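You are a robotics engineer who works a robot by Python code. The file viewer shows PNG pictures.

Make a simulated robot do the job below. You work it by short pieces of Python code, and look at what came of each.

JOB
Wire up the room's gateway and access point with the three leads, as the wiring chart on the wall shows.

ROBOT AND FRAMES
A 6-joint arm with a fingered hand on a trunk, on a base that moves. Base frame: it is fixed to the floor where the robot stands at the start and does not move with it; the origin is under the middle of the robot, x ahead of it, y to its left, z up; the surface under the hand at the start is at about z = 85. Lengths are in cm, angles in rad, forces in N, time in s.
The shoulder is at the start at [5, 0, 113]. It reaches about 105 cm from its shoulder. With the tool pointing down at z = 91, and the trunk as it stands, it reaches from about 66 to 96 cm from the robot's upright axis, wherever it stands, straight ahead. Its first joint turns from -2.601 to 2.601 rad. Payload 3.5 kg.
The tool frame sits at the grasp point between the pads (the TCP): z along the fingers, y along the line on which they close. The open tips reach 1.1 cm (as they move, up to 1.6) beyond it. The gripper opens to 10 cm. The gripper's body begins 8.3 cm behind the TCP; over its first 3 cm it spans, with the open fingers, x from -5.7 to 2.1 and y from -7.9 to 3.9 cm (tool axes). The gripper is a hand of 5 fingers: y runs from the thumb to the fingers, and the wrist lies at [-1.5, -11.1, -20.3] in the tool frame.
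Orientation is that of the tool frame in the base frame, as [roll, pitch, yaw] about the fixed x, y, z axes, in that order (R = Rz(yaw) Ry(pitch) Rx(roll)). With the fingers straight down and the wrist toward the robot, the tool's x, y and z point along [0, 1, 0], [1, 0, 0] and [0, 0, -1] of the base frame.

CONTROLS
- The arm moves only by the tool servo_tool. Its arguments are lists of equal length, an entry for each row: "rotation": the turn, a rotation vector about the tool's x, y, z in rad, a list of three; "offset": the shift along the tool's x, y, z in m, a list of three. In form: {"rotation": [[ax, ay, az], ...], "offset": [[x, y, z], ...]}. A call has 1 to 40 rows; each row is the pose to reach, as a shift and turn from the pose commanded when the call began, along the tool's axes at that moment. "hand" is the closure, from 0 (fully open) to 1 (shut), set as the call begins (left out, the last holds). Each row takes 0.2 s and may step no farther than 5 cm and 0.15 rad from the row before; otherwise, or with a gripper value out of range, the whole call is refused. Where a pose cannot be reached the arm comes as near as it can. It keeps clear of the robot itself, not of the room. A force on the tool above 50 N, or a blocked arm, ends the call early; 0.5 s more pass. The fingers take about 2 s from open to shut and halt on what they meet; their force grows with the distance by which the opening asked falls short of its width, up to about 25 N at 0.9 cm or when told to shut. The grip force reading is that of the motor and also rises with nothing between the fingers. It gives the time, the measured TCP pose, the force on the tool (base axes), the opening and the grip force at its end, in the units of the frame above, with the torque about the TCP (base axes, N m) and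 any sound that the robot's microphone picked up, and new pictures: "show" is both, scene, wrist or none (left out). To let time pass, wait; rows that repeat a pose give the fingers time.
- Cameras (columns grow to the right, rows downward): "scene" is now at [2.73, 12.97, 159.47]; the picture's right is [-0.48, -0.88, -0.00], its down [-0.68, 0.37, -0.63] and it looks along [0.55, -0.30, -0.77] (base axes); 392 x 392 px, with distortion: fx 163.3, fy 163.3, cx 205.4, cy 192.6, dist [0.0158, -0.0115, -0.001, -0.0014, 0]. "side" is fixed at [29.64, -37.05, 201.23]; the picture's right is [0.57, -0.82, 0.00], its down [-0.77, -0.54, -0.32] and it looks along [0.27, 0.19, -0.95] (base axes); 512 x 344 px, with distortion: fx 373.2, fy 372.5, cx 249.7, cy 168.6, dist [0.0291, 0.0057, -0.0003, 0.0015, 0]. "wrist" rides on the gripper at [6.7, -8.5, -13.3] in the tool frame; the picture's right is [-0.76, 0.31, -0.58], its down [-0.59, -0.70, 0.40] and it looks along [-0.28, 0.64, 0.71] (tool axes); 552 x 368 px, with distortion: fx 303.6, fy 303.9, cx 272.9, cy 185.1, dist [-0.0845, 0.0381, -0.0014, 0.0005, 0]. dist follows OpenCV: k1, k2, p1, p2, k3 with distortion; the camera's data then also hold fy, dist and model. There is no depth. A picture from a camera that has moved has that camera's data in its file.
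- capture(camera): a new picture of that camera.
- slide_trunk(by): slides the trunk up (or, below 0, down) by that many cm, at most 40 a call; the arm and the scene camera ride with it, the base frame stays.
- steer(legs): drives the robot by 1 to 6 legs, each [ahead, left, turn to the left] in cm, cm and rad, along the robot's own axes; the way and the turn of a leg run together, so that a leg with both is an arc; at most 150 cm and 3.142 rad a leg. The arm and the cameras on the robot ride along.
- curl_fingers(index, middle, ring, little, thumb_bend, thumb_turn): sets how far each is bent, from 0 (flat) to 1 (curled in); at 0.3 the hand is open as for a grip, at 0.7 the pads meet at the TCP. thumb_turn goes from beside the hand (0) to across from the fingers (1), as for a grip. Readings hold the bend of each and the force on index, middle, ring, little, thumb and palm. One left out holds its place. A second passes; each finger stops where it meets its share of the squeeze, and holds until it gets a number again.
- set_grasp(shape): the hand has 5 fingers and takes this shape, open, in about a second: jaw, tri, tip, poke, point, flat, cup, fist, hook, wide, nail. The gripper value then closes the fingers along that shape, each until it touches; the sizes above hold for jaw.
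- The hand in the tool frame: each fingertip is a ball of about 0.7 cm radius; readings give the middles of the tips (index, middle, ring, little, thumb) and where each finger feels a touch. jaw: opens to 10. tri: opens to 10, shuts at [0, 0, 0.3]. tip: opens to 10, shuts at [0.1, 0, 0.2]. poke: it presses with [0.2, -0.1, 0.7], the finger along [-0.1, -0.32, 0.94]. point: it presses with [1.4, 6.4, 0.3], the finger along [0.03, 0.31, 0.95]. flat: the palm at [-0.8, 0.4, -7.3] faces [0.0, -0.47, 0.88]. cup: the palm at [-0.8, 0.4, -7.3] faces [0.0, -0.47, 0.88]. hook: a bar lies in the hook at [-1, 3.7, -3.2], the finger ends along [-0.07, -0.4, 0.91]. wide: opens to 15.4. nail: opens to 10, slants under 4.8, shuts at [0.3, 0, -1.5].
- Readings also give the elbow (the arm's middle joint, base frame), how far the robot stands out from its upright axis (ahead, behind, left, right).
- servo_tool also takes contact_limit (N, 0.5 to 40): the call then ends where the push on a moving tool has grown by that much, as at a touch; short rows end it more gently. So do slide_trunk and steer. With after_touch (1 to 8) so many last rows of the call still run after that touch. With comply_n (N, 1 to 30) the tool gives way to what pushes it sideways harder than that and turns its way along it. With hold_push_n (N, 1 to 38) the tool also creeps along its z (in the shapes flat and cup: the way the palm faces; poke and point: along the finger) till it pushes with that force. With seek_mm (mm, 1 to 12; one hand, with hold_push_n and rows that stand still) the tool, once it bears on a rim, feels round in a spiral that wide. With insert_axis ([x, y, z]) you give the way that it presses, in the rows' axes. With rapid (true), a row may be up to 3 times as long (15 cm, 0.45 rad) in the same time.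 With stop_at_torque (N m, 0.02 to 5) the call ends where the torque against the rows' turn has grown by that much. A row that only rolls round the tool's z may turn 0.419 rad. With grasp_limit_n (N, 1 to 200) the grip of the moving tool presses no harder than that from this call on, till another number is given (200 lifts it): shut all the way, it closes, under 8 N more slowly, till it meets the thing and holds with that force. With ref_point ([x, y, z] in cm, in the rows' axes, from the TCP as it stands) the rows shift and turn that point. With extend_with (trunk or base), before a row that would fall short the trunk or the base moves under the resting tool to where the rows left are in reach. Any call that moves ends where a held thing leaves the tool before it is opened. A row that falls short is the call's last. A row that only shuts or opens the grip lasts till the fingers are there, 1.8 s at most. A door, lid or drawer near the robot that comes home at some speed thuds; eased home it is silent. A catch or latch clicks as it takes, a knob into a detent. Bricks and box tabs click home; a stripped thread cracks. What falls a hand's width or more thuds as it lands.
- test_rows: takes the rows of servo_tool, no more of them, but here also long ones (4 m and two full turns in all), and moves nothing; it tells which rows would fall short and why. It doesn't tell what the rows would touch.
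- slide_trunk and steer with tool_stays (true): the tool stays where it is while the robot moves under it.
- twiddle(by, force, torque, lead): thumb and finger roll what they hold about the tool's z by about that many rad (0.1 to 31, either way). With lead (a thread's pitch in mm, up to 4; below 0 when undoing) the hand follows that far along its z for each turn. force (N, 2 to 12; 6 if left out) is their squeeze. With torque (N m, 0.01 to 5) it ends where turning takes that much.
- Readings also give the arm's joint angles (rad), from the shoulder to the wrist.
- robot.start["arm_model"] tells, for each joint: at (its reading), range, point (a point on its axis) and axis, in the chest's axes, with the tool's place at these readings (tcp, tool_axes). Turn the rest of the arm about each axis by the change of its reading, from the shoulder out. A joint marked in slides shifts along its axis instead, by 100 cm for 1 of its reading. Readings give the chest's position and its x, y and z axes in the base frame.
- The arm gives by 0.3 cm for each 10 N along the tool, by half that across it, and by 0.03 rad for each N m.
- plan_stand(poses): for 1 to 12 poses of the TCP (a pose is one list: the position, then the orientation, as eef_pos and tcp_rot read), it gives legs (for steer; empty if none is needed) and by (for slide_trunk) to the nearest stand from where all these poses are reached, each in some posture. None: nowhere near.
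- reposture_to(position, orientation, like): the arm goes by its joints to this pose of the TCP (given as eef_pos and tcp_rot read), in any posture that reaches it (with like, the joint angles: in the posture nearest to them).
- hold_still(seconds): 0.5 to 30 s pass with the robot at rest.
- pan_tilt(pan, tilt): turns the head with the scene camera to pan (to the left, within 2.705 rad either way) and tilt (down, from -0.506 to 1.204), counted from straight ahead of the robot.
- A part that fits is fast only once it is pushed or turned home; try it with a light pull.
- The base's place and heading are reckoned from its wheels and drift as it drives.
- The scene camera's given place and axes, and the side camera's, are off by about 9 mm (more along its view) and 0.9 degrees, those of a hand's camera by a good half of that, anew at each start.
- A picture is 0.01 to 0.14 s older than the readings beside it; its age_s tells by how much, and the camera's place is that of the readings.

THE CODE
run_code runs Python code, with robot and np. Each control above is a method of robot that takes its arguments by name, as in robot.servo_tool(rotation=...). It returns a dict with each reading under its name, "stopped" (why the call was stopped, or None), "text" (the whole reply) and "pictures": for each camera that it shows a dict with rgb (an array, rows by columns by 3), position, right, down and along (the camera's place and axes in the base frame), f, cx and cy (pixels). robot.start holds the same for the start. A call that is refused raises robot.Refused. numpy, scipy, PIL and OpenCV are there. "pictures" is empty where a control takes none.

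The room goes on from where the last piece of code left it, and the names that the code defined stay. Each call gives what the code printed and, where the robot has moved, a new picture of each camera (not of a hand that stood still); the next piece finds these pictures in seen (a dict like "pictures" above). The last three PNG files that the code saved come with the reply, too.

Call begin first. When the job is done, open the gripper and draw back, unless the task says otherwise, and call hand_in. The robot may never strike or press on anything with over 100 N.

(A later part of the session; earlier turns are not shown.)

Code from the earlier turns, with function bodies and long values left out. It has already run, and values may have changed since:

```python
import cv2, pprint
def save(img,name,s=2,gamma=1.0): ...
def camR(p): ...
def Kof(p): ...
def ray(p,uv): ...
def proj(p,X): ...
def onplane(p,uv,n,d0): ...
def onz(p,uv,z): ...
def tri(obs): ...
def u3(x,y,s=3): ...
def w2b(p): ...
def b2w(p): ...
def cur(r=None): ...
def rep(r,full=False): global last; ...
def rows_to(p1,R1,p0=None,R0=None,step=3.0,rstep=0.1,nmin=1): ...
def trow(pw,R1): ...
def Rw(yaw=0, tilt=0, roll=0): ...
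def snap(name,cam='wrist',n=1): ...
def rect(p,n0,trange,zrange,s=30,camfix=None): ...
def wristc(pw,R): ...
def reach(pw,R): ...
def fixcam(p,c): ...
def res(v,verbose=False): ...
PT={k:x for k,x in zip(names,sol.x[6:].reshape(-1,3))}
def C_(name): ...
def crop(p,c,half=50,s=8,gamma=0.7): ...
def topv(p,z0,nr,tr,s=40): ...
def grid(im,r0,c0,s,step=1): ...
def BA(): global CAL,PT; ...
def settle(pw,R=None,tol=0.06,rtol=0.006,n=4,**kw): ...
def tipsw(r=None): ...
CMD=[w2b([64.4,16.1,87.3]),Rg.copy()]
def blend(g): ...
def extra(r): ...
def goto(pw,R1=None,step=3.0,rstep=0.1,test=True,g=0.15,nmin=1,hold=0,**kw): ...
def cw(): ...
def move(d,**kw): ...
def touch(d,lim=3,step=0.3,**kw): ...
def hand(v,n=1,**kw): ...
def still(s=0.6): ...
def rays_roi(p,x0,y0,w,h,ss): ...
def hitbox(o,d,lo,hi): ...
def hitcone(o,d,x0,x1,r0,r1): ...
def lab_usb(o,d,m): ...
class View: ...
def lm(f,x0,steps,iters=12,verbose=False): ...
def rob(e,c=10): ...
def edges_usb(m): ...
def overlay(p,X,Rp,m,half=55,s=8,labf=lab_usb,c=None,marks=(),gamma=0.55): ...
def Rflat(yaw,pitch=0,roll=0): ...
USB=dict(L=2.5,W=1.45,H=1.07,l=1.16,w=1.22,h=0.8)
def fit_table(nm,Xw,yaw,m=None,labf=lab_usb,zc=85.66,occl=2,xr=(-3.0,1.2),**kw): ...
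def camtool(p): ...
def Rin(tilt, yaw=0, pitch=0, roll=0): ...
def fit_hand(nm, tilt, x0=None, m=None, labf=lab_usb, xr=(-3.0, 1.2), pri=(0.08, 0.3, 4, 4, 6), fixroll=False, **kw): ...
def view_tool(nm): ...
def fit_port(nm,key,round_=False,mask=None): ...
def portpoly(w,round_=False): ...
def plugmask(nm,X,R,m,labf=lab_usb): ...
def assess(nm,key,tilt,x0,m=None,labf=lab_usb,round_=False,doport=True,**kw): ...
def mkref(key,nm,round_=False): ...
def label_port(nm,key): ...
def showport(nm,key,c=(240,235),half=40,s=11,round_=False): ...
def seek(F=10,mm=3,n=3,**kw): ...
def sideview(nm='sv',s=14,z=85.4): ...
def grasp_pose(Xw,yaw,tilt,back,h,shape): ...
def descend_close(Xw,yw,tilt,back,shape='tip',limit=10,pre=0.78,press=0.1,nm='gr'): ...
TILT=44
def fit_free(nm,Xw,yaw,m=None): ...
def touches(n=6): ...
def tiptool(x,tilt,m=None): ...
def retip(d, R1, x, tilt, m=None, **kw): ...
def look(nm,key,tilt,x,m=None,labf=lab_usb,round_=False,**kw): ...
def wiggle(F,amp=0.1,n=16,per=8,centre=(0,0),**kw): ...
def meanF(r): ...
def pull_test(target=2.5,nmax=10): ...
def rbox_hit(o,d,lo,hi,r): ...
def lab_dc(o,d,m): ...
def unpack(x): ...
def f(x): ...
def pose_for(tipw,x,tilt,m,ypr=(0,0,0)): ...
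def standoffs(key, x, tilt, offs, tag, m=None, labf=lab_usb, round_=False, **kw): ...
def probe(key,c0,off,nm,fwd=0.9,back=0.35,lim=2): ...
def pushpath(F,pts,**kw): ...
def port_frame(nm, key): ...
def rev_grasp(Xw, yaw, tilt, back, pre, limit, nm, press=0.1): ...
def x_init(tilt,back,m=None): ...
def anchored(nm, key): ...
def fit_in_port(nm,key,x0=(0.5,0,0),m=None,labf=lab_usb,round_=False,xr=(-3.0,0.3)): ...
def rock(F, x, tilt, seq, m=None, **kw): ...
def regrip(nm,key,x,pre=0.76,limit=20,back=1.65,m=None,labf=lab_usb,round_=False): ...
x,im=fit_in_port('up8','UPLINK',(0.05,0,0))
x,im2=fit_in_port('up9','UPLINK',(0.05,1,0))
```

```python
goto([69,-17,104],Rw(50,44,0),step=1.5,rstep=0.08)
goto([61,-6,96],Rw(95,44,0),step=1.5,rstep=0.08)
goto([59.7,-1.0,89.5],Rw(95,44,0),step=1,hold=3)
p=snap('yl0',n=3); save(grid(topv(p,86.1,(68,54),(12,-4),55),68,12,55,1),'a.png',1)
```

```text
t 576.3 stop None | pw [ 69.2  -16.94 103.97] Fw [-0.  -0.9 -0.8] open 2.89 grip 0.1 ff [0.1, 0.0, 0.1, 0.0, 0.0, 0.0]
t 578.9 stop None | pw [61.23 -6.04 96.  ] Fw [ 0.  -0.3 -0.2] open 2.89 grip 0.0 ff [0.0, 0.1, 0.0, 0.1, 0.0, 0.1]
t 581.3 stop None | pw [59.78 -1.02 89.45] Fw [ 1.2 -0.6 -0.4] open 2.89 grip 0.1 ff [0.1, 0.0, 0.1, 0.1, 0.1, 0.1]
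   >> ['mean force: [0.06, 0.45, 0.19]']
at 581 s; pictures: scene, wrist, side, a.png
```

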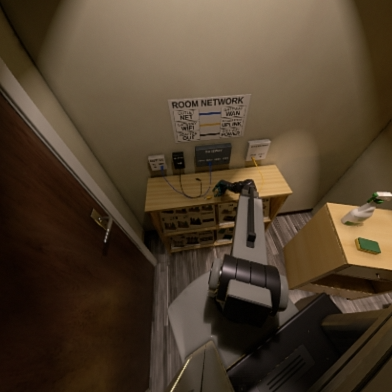

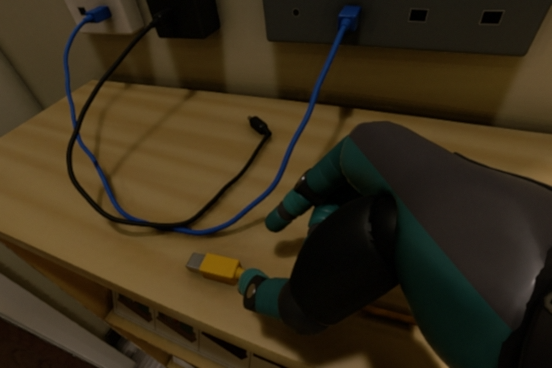

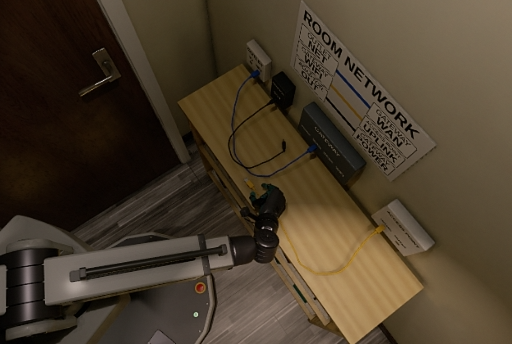

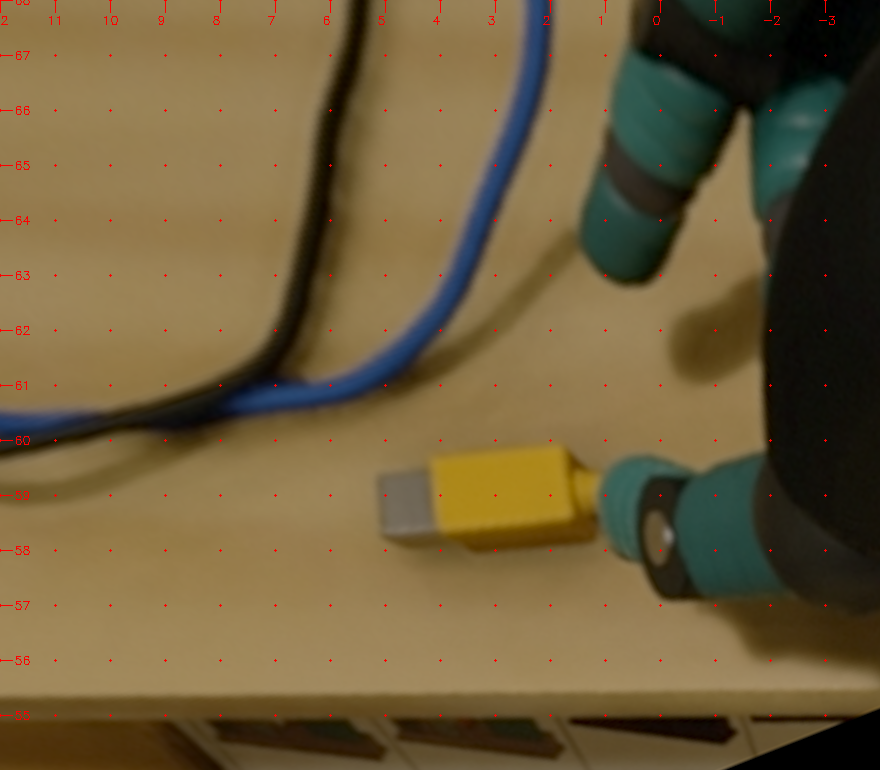

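```python
Xy,yy,im=fit_table('yl0',[59.0,4.1],94)
assert abs(Xy[0]-59)<0.3 and abs(Xy[1]-4.1)<0.4 and abs(yy-94)<6
pw,R=grasp_pose(Xy,yy,TILT,1.65,3.0,'tip'); goto(pw,R,step=0.8,hold=2,hand=0.78)
p=snap('yl1',n=3); Xy2,yy2,im2=fit_table('yl1',Xy[:2],yy)
save(np.hstack([im,im2]),'a.png',0.8)
assert np.abs(Xy2-Xy).max()<0.4
im=descend_close((Xy+Xy2)/2,(yy+yy2)/2,TILT,1.65,limit=13,pre=0.78,press=0.18,nm='yl2')
r=move([0,0,1.5],step=0.3,hold=2)
p=snap('yl3',n=3); xh,X,R,im2=fit_hand('yl3',TILT,x_init(TILT,1.65))
save(np.hstack([im,cv2.resize(im2,(770,770))]),'b.png',0.75)
```

```text
yl0 plug [59.091  4.081 85.66 ] yaw 95.9 rms 2.8
t 582.8 stop None | pw [59.26  2.21 88.15] Fw [ 0.2  0.1 -0.9] open 2.03 grip 0.1 ff [0.1, 0.0, 0.0, 0.0, 0.0, 0.0]
   >> ['mean force: [0.01, -0.08, 0.02]']
yl1 plug [59.16   4.169 85.66 ] yaw 97.1 rms 3.75
t 583.7 stop None | pw [59.44  2.32 87.15] Fw [-0.2  0.3 -0.2] open 2.03 grip 0.1 ff [0.0, 0.0, 0.1, 0.0, 0.1, 0.0]
t 584.2 stop None | pw [59.45  2.31 87.16] Fw [-0.3  0.1  0.1] open 2.03 grip 0.0 ff [0.0, 0.0, 0.1, 0.1, 0.1, 0.0]
   >> ['mean force: [0.01, -0.33, -0.03]']
t 587.6 stop stopped in row 14: the force on the tool changed by as much as was asked; the commanded pose now lies on the row's line, as far along as the tool got | pw [59.45  2.3  86.17] Fw [0.9 0.2 1.6] open 2.12 grip 0.0 ff [0.0, 0.0, 0.1, 0.1, 1.6, 0.0]
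   >> ['touch: [-, -, -, -, [-0.49, -1.98, 1.18]]']
t 588.3 stop None | pw [59.35  2.34 86.17] Fw [0.1 1.2 6. ] open 2.17 grip 0.0 ff [0.1, 0.0, 0.1, 0.1, 6.2, 0.0]
   >> ['mean force: [-0.77, -0.23, 6.39]', 'touch: [-, -, -, -, [-0.37, -1.9, 1.05]]']
[[61.066  2.978 85.992]
 [57.516  2.431 86.09 ]]
t 590.8 stop None | pw [59.33  2.26 86.02] Fw [0.6 0.6 2.9] open 1.65 grip 13.0 ff [13.7, 0.0, 0.1, 0.1, 11.1, 0.0]
   >> ['mean force: [-1.36, -0.16, 5.06]', 'touch: [[-0.06, 1.72, 0.56], -, -, -, [0.24, 0.12, 0.18]]']
[[0.11, 1.92, 0.47], [-0.96, -1.17, -3.47], [-2.4, -1.83, -4.54], [-3.16, -1.7, -5.64], [0.19, -0.46, 0.19]] [[61.188  2.883 85.772]
 [58.839  2.47  86.011]]
t 592.4 stop None | pw [59.21  2.19 87.45] Fw [ 0.1 -0.3  0.2] open 1.11 grip 5.7 ff [5.0, 0.0, 0.0, 0.0, 5.0, 0.0]
   >> ['mean force: [0.03, 0.65, -0.06]', 'touch: [[0.07, 1.49, 0.35], -, -, -, [0.17, -0.03, 0.31]]']
yl3 in hand [ 2.01 -0.74 -0.4  -4.16 -0.33  1.29] sd [0.02 0.02 0.03 0.45 0.64 0.55] rms 5.18 pinch in plug [-1.67  0.03  0.23] tip [ 3.17 -0.82 -0.41]
at 592 s; pictures: scene, wrist, side, a.png, b.png
```

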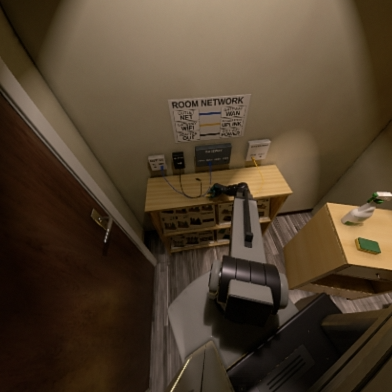

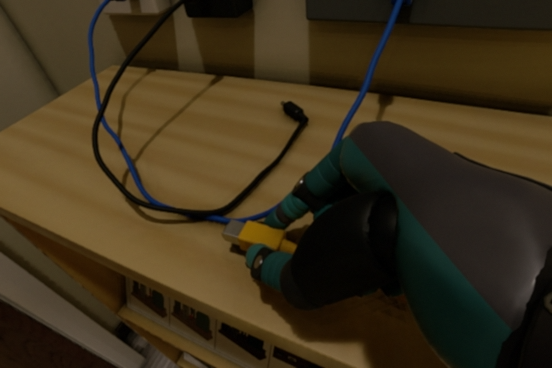

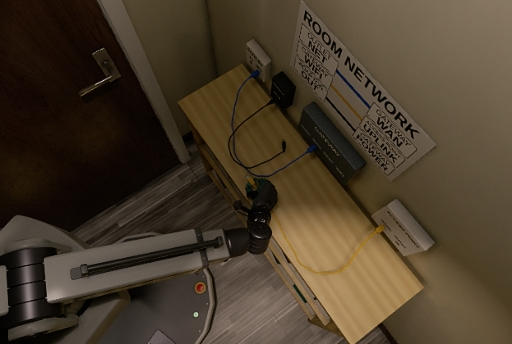

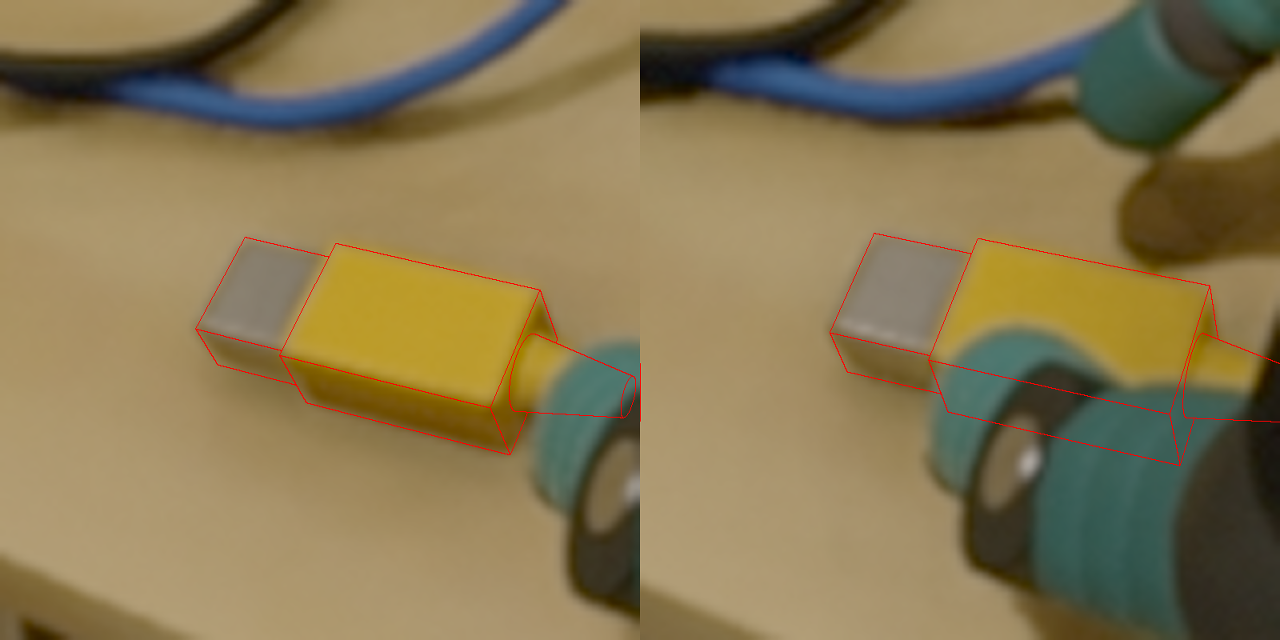

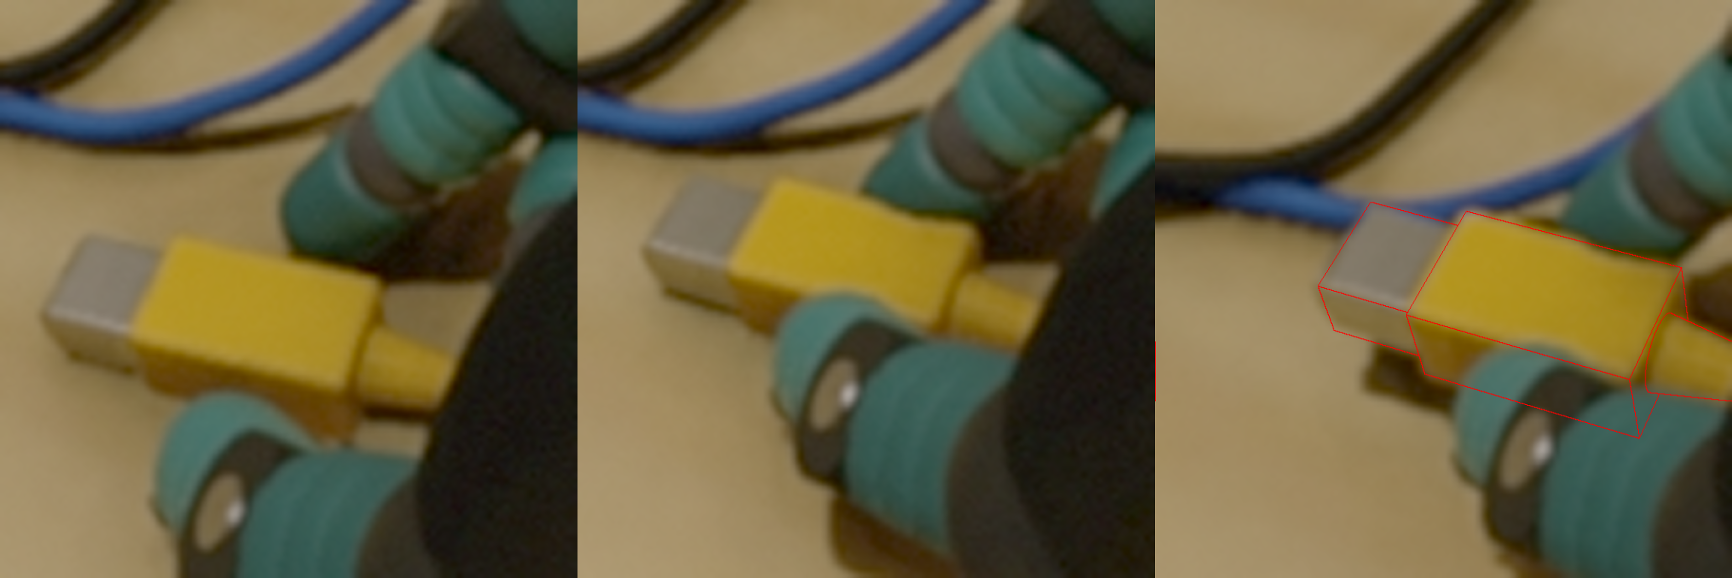

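```python
r=goto([60.5,0,95],Rw(96,TILT,0),step=0.7,rstep=0.03)
r=goto([67,-8,97],Rw(70,TILT,0),step=0.7,rstep=0.03)
im0=sideview()
r=goto([72,-11,97],Rw(35,TILT,0),step=0.7,rstep=0.03)
w=b2w(PT['WIFI']); pw,R=pose_for(w-[3.2,0,0],xh,TILT,USB); print(pw)
r=goto(pw,R,step=0.6,rstep=0.03,hold=2)
p=snap('wi0',n=3); xh,X,R,im2=fit_hand('wi0',TILT,xh)
save(np.vstack([im0,sideview()]),'a.png',1); save(im2,'b.png',0.7)
```

```text
t 595.2 stop None | pw [60.49 -0.04 94.96] Fw [-0.6  0.7  0.2] open 1.11 grip 6.0 ff [4.7, 0.0, 0.1, 0.1, 4.8, 0.0]
   >> ['touch: [[0.04, 1.39, 0.31], -, -, -, [0.2, -0.1, 0.29]]']
t 598.8 stop None | pw [67.01 -8.01 97.08] Fw [0.7 0.4 0.1] open 1.11 grip 6.0 ff [4.6, 0.0, 0.1, 0.0, 4.8, 0.0]
   >> ['touch: [[0.06, 1.49, 0.33], -, -, -, [0.16, -0.15, 0.25]]']
t 603.3 stop None | pw [ 72.   -10.91  96.95] Fw [-0.5  0.  -0.5] open 1.14 grip 5.5 ff [4.4, 0.0, 0.0, 0.0, 4.4, 0.0]
   >> ['touch: [[0.1, 1.37, 0.4], -, -, -, [0.18, -0.13, 0.3]]']
[ 74.382 -11.052  96.186]
t 607.4 stop None | pw [ 74.29 -11.06  96.3 ] Fw [-0.4 -0.1 -0.9] open 1.09 grip 6.0 ff [5.5, 0.1, 0.0, 0.1, 5.5, 0.0]
   >> ['mean force: [0.22, 0.31, -0.2]', 'touch: [[0.15, 1.47, 0.39], -, -, -, [0.15, -0.04, 0.25]]']
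wi0 in hand [ 2.06 -0.79 -0.35 -7.66  2.44  4.1 ] sd [0.01 0.02 0.03 0.4  0.66 0.47] rms 3.98 pinch in plug [-1.69  0.03  0.31] tip [ 3.21 -0.95 -0.3 ]
at 607 s; pictures: scene, wrist, side, a.png, b.png
```

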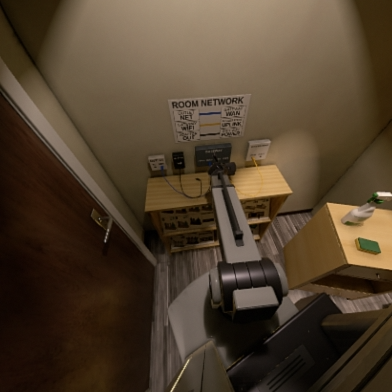

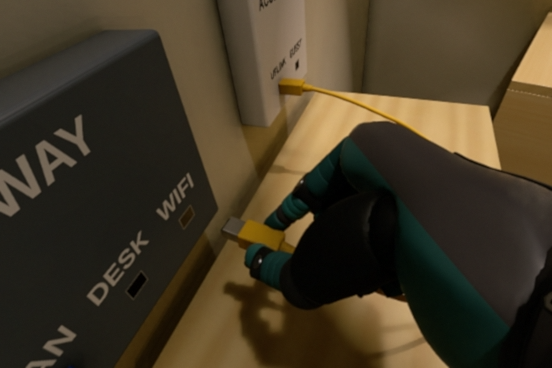

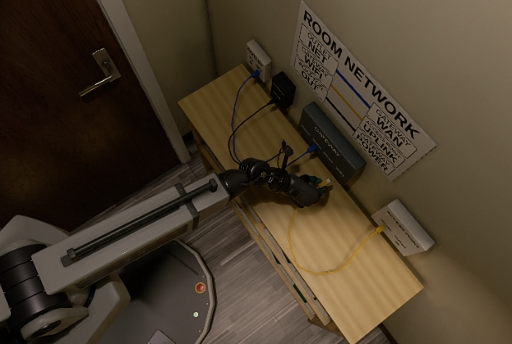

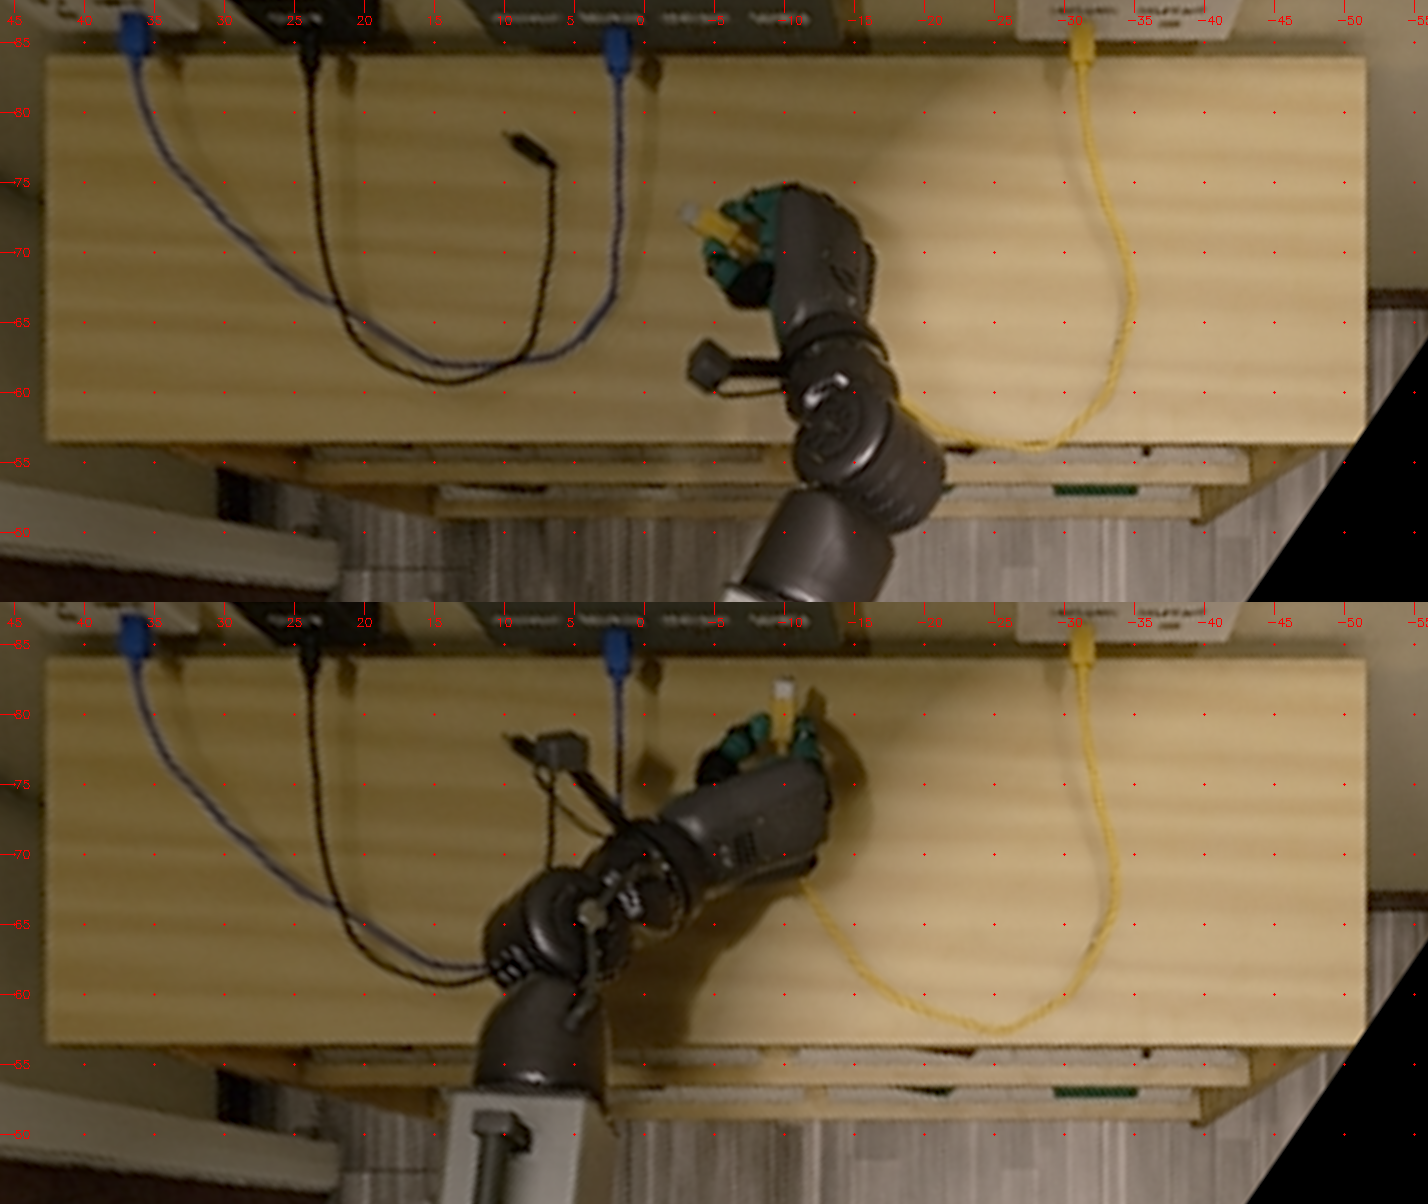

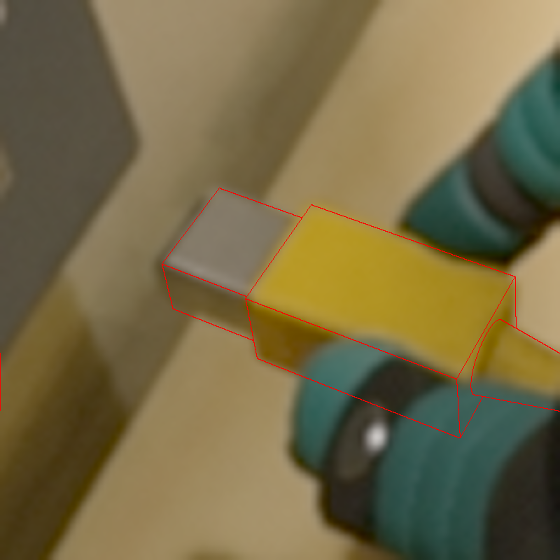

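```python
xh,err,im=standoffs('WIFI',xh,TILT,[1.6,1.1,0.6],'wiS')
for i in range(3):
    w,c=label_port('wiS%d'%i,'WIFI'); print('label',(w-b2w(PT['WIFI'])).round(2),round(c,2))
save(im,'a.png',1)
```

```text
t 608.9 stop None | pw [ 75.89 -11.03  96.23] Fw [ 0.5  0.8 -1.3] open 1.09 grip 6.4 ff [5.6, 0.1, 0.0, 0.0, 5.5, 0.0]
   >> ['mean force: [-0.27, -0.17, -0.15]', 'touch: [[0.03, 1.39, 0.43], -, -, -, [0.23, -0.18, 0.28]]']
wiS0 in hand [ 2.06 -0.79 -0.32 -7.27  3.3   3.57] sd [0.01 0.02 0.03 0.4  0.66 0.49] rms 4.04 pinch in plug [-1.69  0.04  0.3 ] tip [ 3.21 -0.94 -0.25]
port seen-known [ 0.   -0.03 -0.02] across -0.01 along 0.03 | tip [ 79.21 -11.6   95.8 ] target-tip [ 1.6  -0.06  0.02] ypr [ 0.4  0.9 -0.6]
t 610.1 stop None | pw [ 76.42 -11.01  96.17] Fw [ 0.1  0.5 -0.2] open 1.09 grip 5.4 ff [5.6, 0.0, 0.0, 0.0, 5.5, 0.1]
   >> ['mean force: [-0.13, -0.13, -0.46]', 'touch: [[0.13, 1.44, 0.37], -, -, -, [0.2, -0.06, 0.28]]']
wiS1 in hand [ 2.06 -0.79 -0.31 -7.31  3.39  3.5 ] sd [0.01 0.02 0.03 0.43 0.7  0.51] rms 4.01 pinch in plug [-1.69  0.03  0.3 ] tip [ 3.21 -0.93 -0.24]
port seen-known [0.   0.05 0.15] across -0.05 along -0.15 | tip [ 79.69 -11.53  95.82] target-tip [ 1.12 -0.16  0.01] ypr [ 0.4  1.1 -0.6]
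t 611.2 stop None | pw [ 76.76 -11.    96.13] Fw [0.3 0.9 0. ] open 1.09 grip 5.4 ff [5.5, 0.1, 0.0, 0.0, 5.5, 0.1]
   >> ['mean force: [0.13, 0.04, -0.25]', 'touch: [[0.05, 1.41, 0.38], -, -, -, [0.18, -0.12, 0.33]]']
wiS2 in hand [ 2.06 -0.78 -0.31 -7.33  3.09  3.63] sd [0.01 0.02 0.03 0.47 0.76 0.53] rms 4.1 pinch in plug [-1.69  0.03  0.29] tip [ 3.21 -0.93 -0.25]
port seen-known [0.   0.23 0.28] across 0.03 along -0.36 | tip [ 80.31 -11.5   95.71] target-tip [ 0.49 -0.12  0.08] ypr [ 0.3  0.7 -0.5]
errs [[-0.0, -0.06, 0.02], [0.02, -0.16, 0.01], [-0.11, -0.12, 0.08]] mean [-0.03 -0.11  0.04]
label [0. 0. 0.] 0.98
label [0.   0.07 0.15] 0.97
label [0.   0.25 0.25] 0.95
at 611 s; pictures: scene, wrist, side, a.png
```

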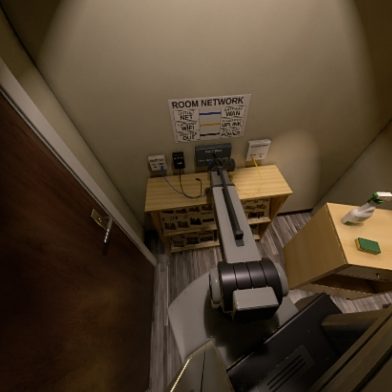

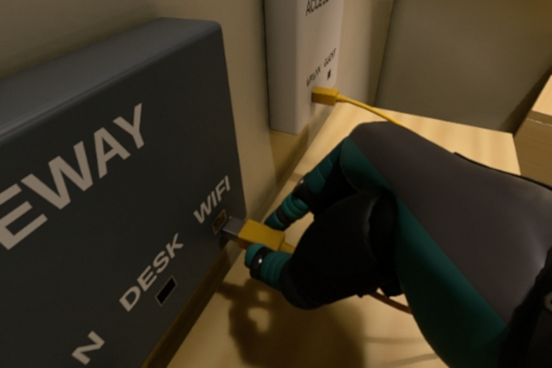

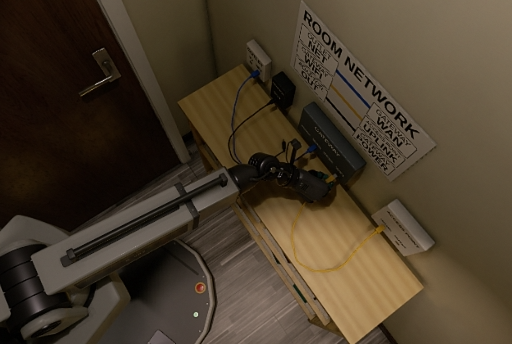

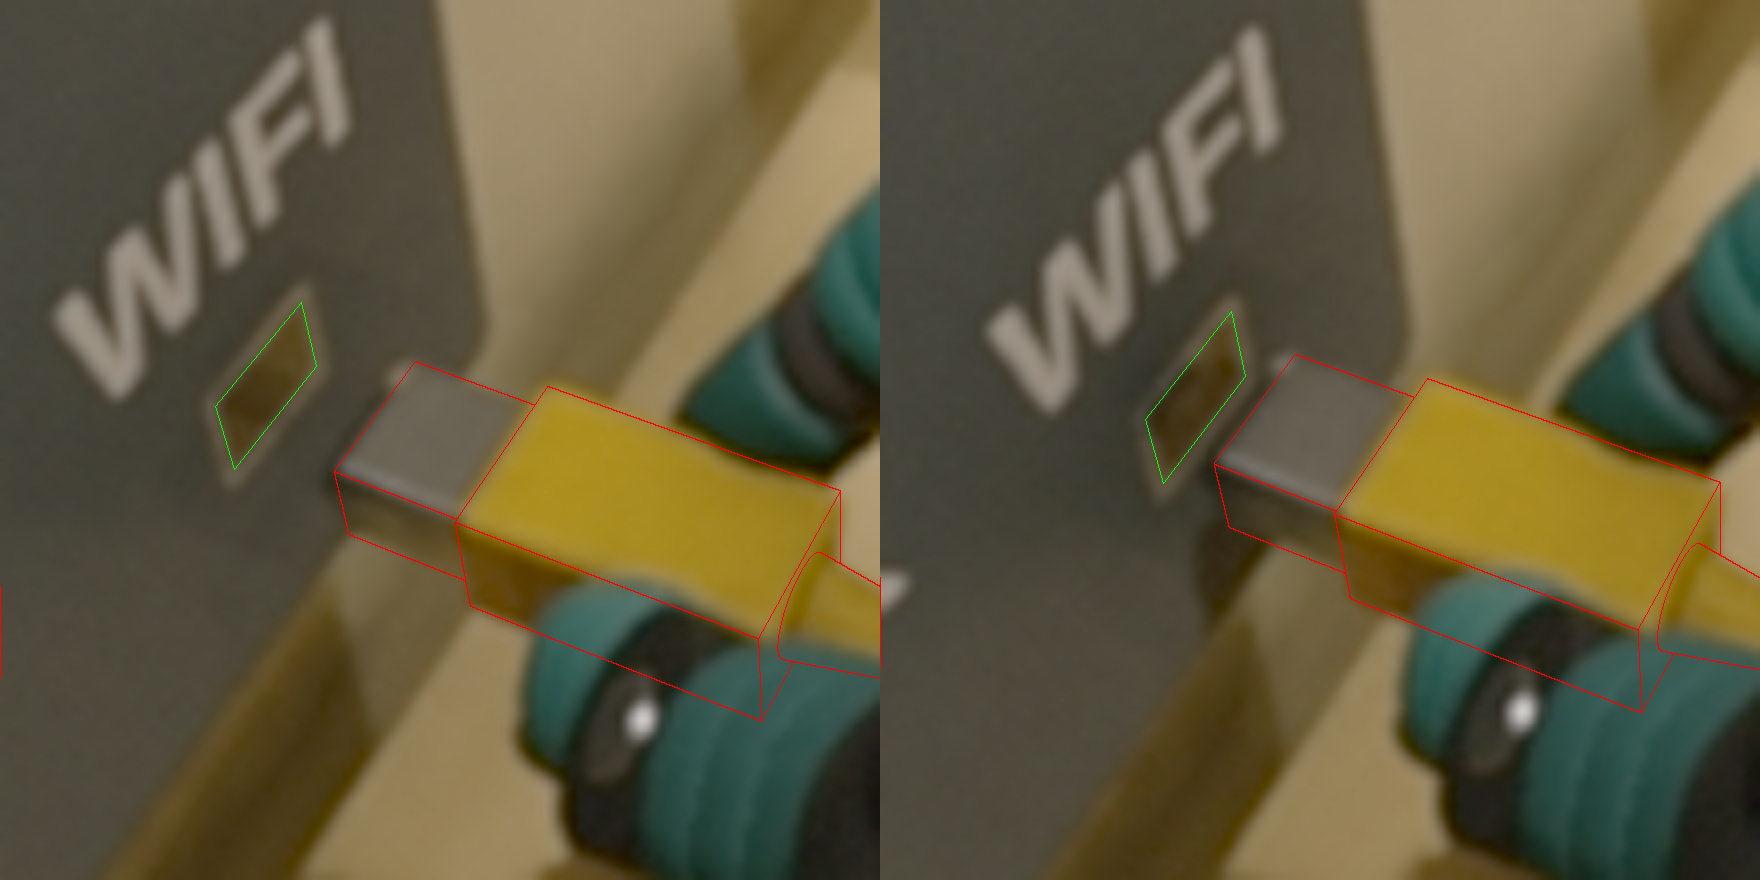

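```python
move([0,-0.13,-0.03],g=0,hold=2); c0=cw().copy()
r=touch([1.1,0,0],2.5,0.06,g=0); r=still(0.5)
p=snap('wi1',n=3); xh1,d,e,im=look('wi1','WIFI',TILT,xh); save(im,'a.png',1.3); print(cw()-c0)
```

```text
t 611.9 stop None | pw [ 76.84 -11.23  95.97] Fw [ 0.1 -0.8 -0.7] open 1.09 grip 6.2 ff [5.5, 0.0, 0.0, 0.0, 5.5, 0.0]
   >> ['mean force: [-0.06, 0.07, 0.06]', 'touch: [[0.1, 1.4, 0.41], -, -, -, [0.21, -0.08, 0.28]]']
t 615.9 stop stopped in row 18: the force on the tool changed by as much as was asked; the commanded pose now lies on the row's line, as far along as the tool got | pw [ 77.8  -11.26  96.16] Fw [-1.7  0.3  0.3] open 0.96 grip 8.6 ff [8.3, 0.1, 0.0, 0.0, 8.5, 0.0]
   >> ['touch: [[0.11, 1.27, 0.44], -, -, -, [0.15, -0.18, 0.34]]']
t 616.4 stop None | pw [ 77.8  -11.27  96.16] Fw [-2.9  0.1  0.5] open 0.93 grip 5.6 ff [6.2, 0.0, 0.0, 0.1, 6.0, 0.0]
   >> ['mean force: [-1.27, 0.24, 0.32]', 'touch: [[0.13, 1.23, 0.36], -, -, -, [0.21, -0.22, 0.33]]']
wi1 in hand [ 2.02 -0.73 -0.38 -6.38  1.62  3.26] sd [0.01 0.02 0.03 0.49 0.81 0.53] rms 4.01 pinch in plug [-1.68  0.02  0.3 ] tip [ 3.18 -0.86 -0.34]
label port [0.   0.18 0.08] cc 0.95 | port-tip [-0.22  0.16  0.28] port - tip ray on face [ 0.   -0.09 -0.11] ypr [ 1.1 -0.8 -0.7]
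[ 0.896 -0.037 -0.024]
at 616 s; pictures: scene, wrist, side, a.png
```

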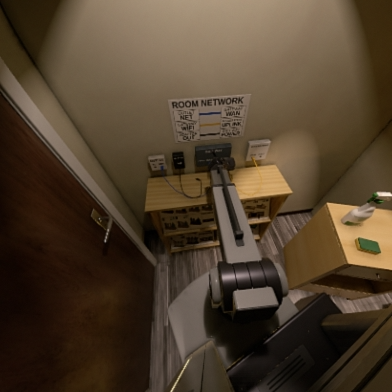

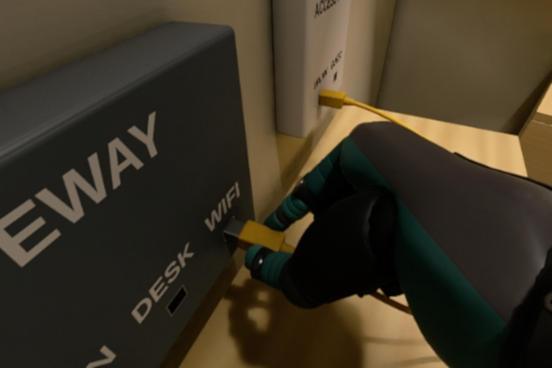

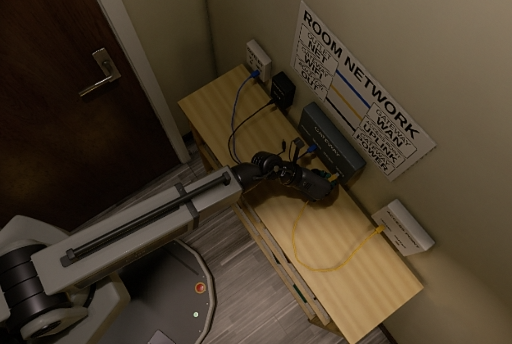

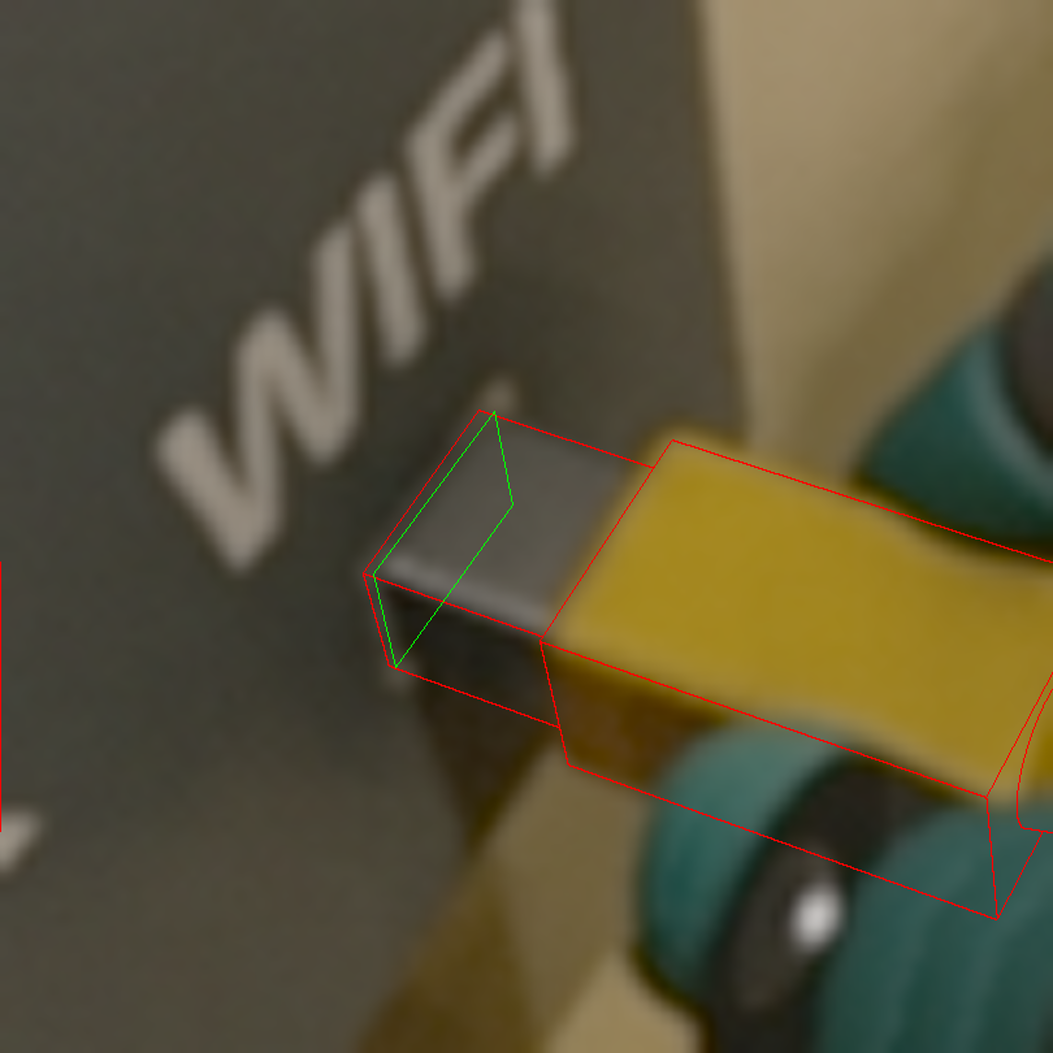

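```python
r=rock(4,xh1,TILT,[(0,0,-1),(0,0.04,-2),(0,0.08,-3),(0.05,0.05,-3),(0.07,0,-2),(0.05,-0.05,-1),(0,-0.08,-2),(-0.04,-0.04,-3),(-0.06,0,-2),(-0.03,0.04,-1),(0,0,-1),(0,0,-1)])
p=snap('wi2',n=3); x,im=fit_in_port('wi2','WIFI',(0.8,0,0)); save(im,'a.png',1.2)
xh2,X,R,im2=fit_hand('wi2',TILT,xh1)
```

```text
t 619.0 stop None | pw [ 77.86 -11.34  96.17] Fw [-3.6 -0.3  0.2] open 1.23 grip 13.2 ff [12.1, 0.0, 0.0, 0.1, 12.7, 0.0]
   >> ['touch: [[0.08, 1.44, 0.31], -, -, -, [0.28, -0.1, 0.27]]']
wi2 gap,yaw,pitch [ 0.94  4.15  1.51  0.01 -0.  ] cc 0.97 tips in plug frame [[-1.59, -1.17, 0.31], [-1.6, 1.33, 0.27]]
wi2 in hand [  2.    -0.9   -0.58 -10.11 -10.9    0.97] sd [0.02 0.02 0.03 0.29 0.38 0.55] rms 4.26 pinch in plug [-1.69  0.04  0.11] tip [ 3.12 -1.1  -0.8 ]
at 619 s; pictures: scene, wrist, side, a.png
```

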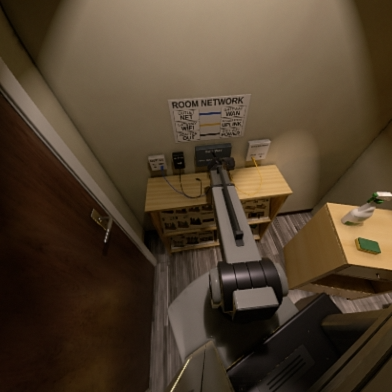

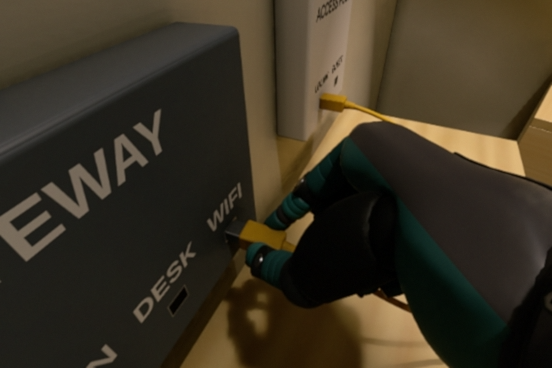

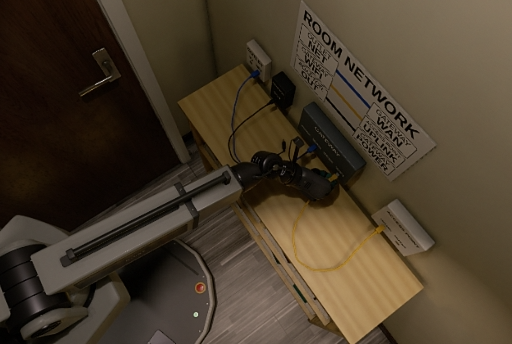

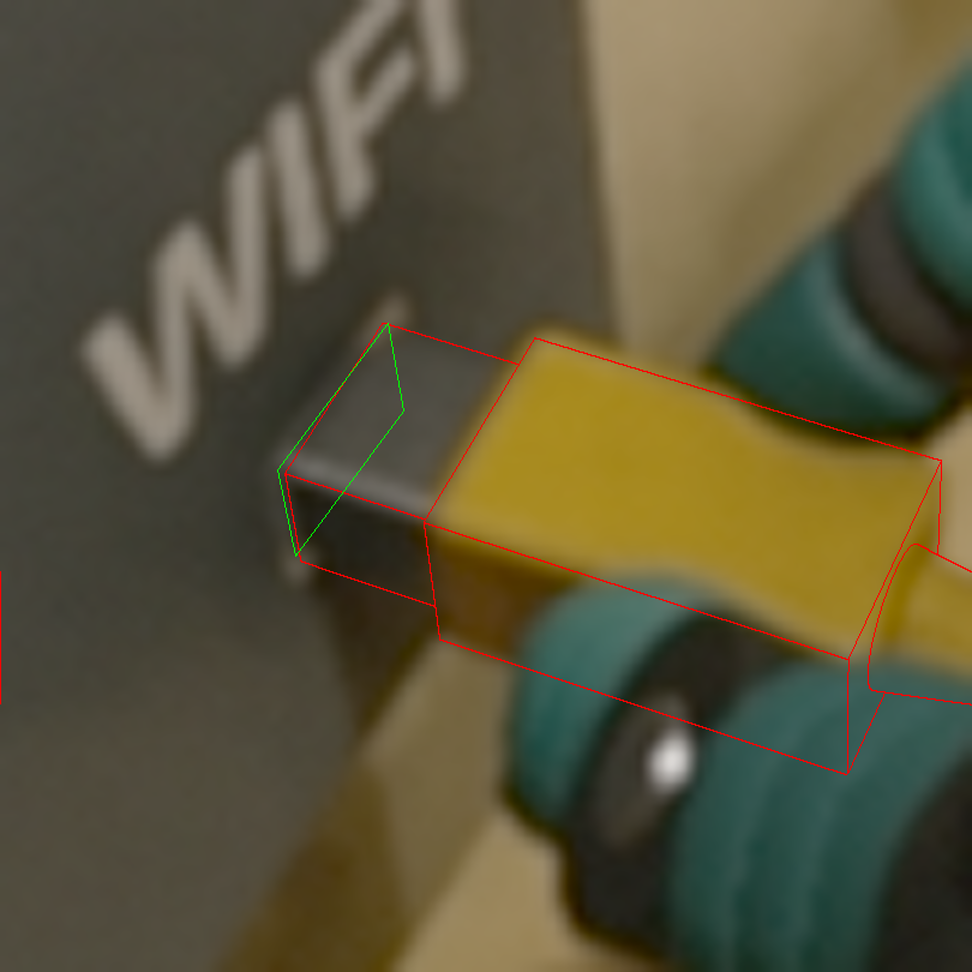

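```python
r=rock(5,xh1,TILT,[(0.04,-0.02,-1),(0.1,-0.04,-2),(0.14,-0.04,-3),(0.16,-0.1,-2),(0.12,-0.14,-1),(0.08,-0.1,0),(0.08,-0.02,1),(0.14,0.02,0),(0.18,-0.04,-1),(0.14,-0.06,-2),(0.12,-0.06,-1),(0.12,-0.06,-1)])
p=snap('wi3',n=3); x,im=fit_in_port('wi3','WIFI',(0.8,0,0)); save(im,'a.png',1.2)
xh2,X,R,im2=fit_hand('wi3',TILT,xh1,xr=(-3,0.5))
```

```text
t 621.6 stop None | pw [ 77.95 -11.1   96.08] Fw [-4.9  0.8  0.3] open 1.23 grip 12.9 ff [12.1, 0.1, 0.0, 0.0, 12.4, 0.0]
   >> ['touch: [[0.17, 1.34, 0.4], -, -, -, [0.31, -0.09, 0.25]]']
wi3 gap,yaw,pitch [ 0.71  1.2   2.26  0.01 -0.  ] cc 0.96 tips in plug frame [[-1.54, -1.18, 0.29], [-1.67, 1.32, 0.21]]
wi3 in hand [ 1.95 -0.68 -0.07 -4.73  9.15  4.71] sd [0.02 0.03 0.03 0.52 0.76 0.63] rms 4.53 pinch in plug [-1.56  0.    0.17] tip [ 3.1  -0.77  0.12]
at 622 s; pictures: scene, wrist, side, a.png
```

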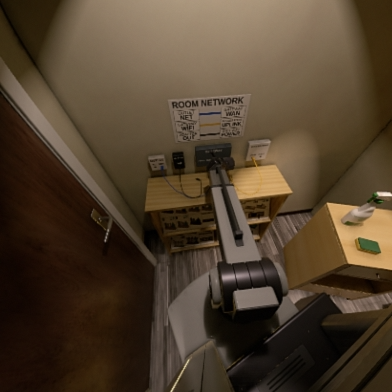

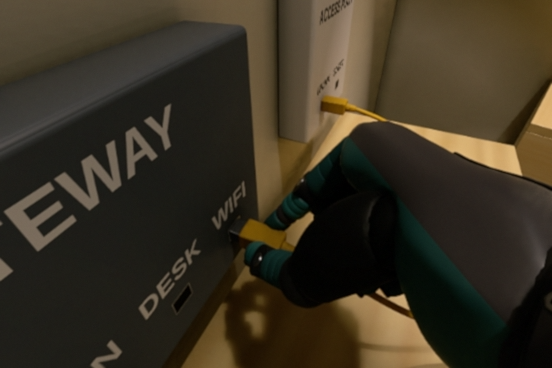

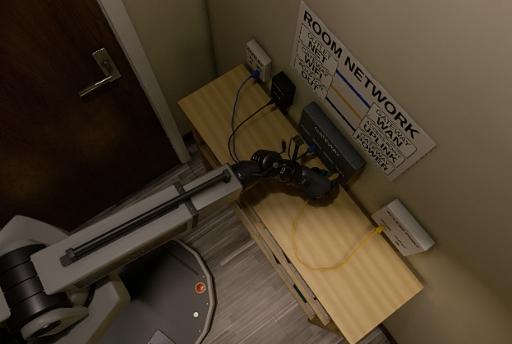

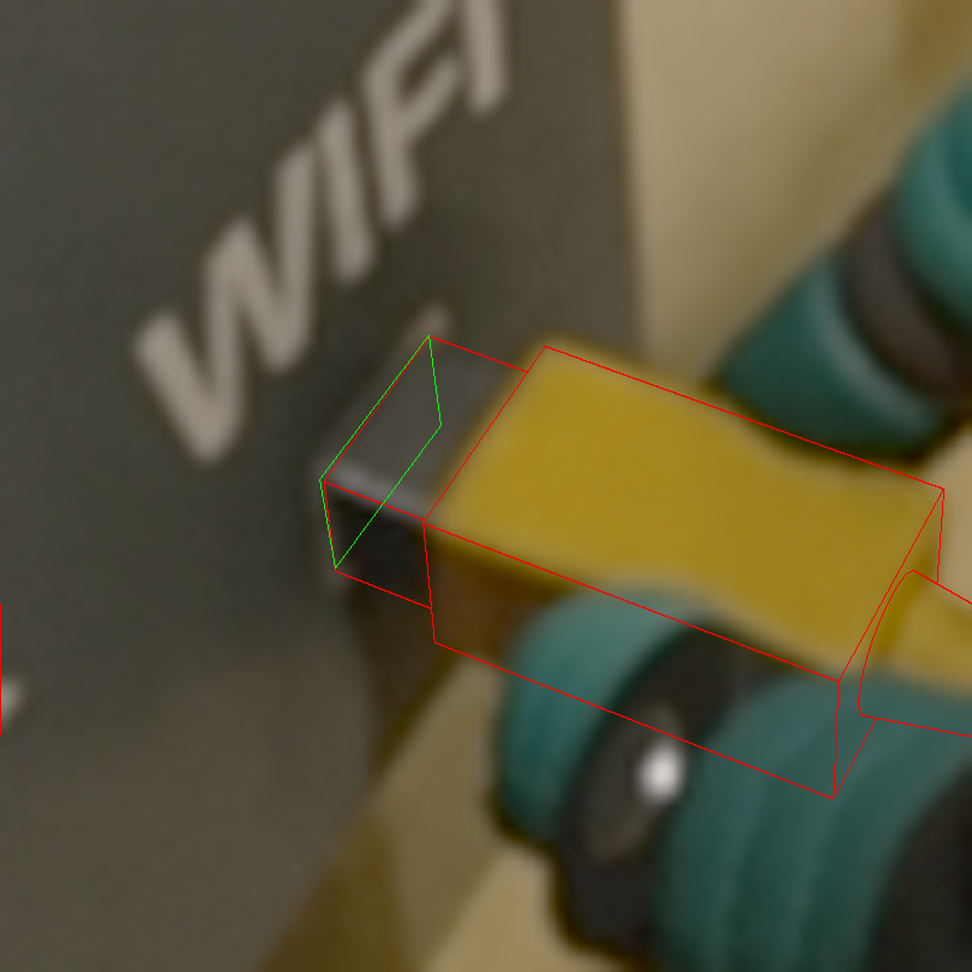

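```python
r=wiggle(6.5,0.06,n=12,per=6,centre=(0.0,0.03))
p=snap('wi4',n=3); x,im=fit_in_port('wi4','WIFI',(0.6,0,0)); save(im,'a.png',1.0)
```

```text
t 624.6 stop None | pw [ 78.16 -11.09  96.31] Fw [-6.9  0.2  0.8] open 1.21 grip 12.7 ff [12.5, 0.0, 0.0, 0.1, 12.5, 0.0]
   >> ['mean force: [-5.71, 1.81, 1.0]', 'touch: [[0.07, 1.45, 0.25], -, -, -, [0.2, -0.08, 0.27]]']
wi4 gap,yaw,pitch [ 0.62  2.9   1.6   0.01 -0.  ] cc 0.96 tips in plug frame [[-1.51, -1.15, 0.32], [-1.57, 1.35, 0.24]]
at 625 s; pictures: scene, wrist, side, a.png
```

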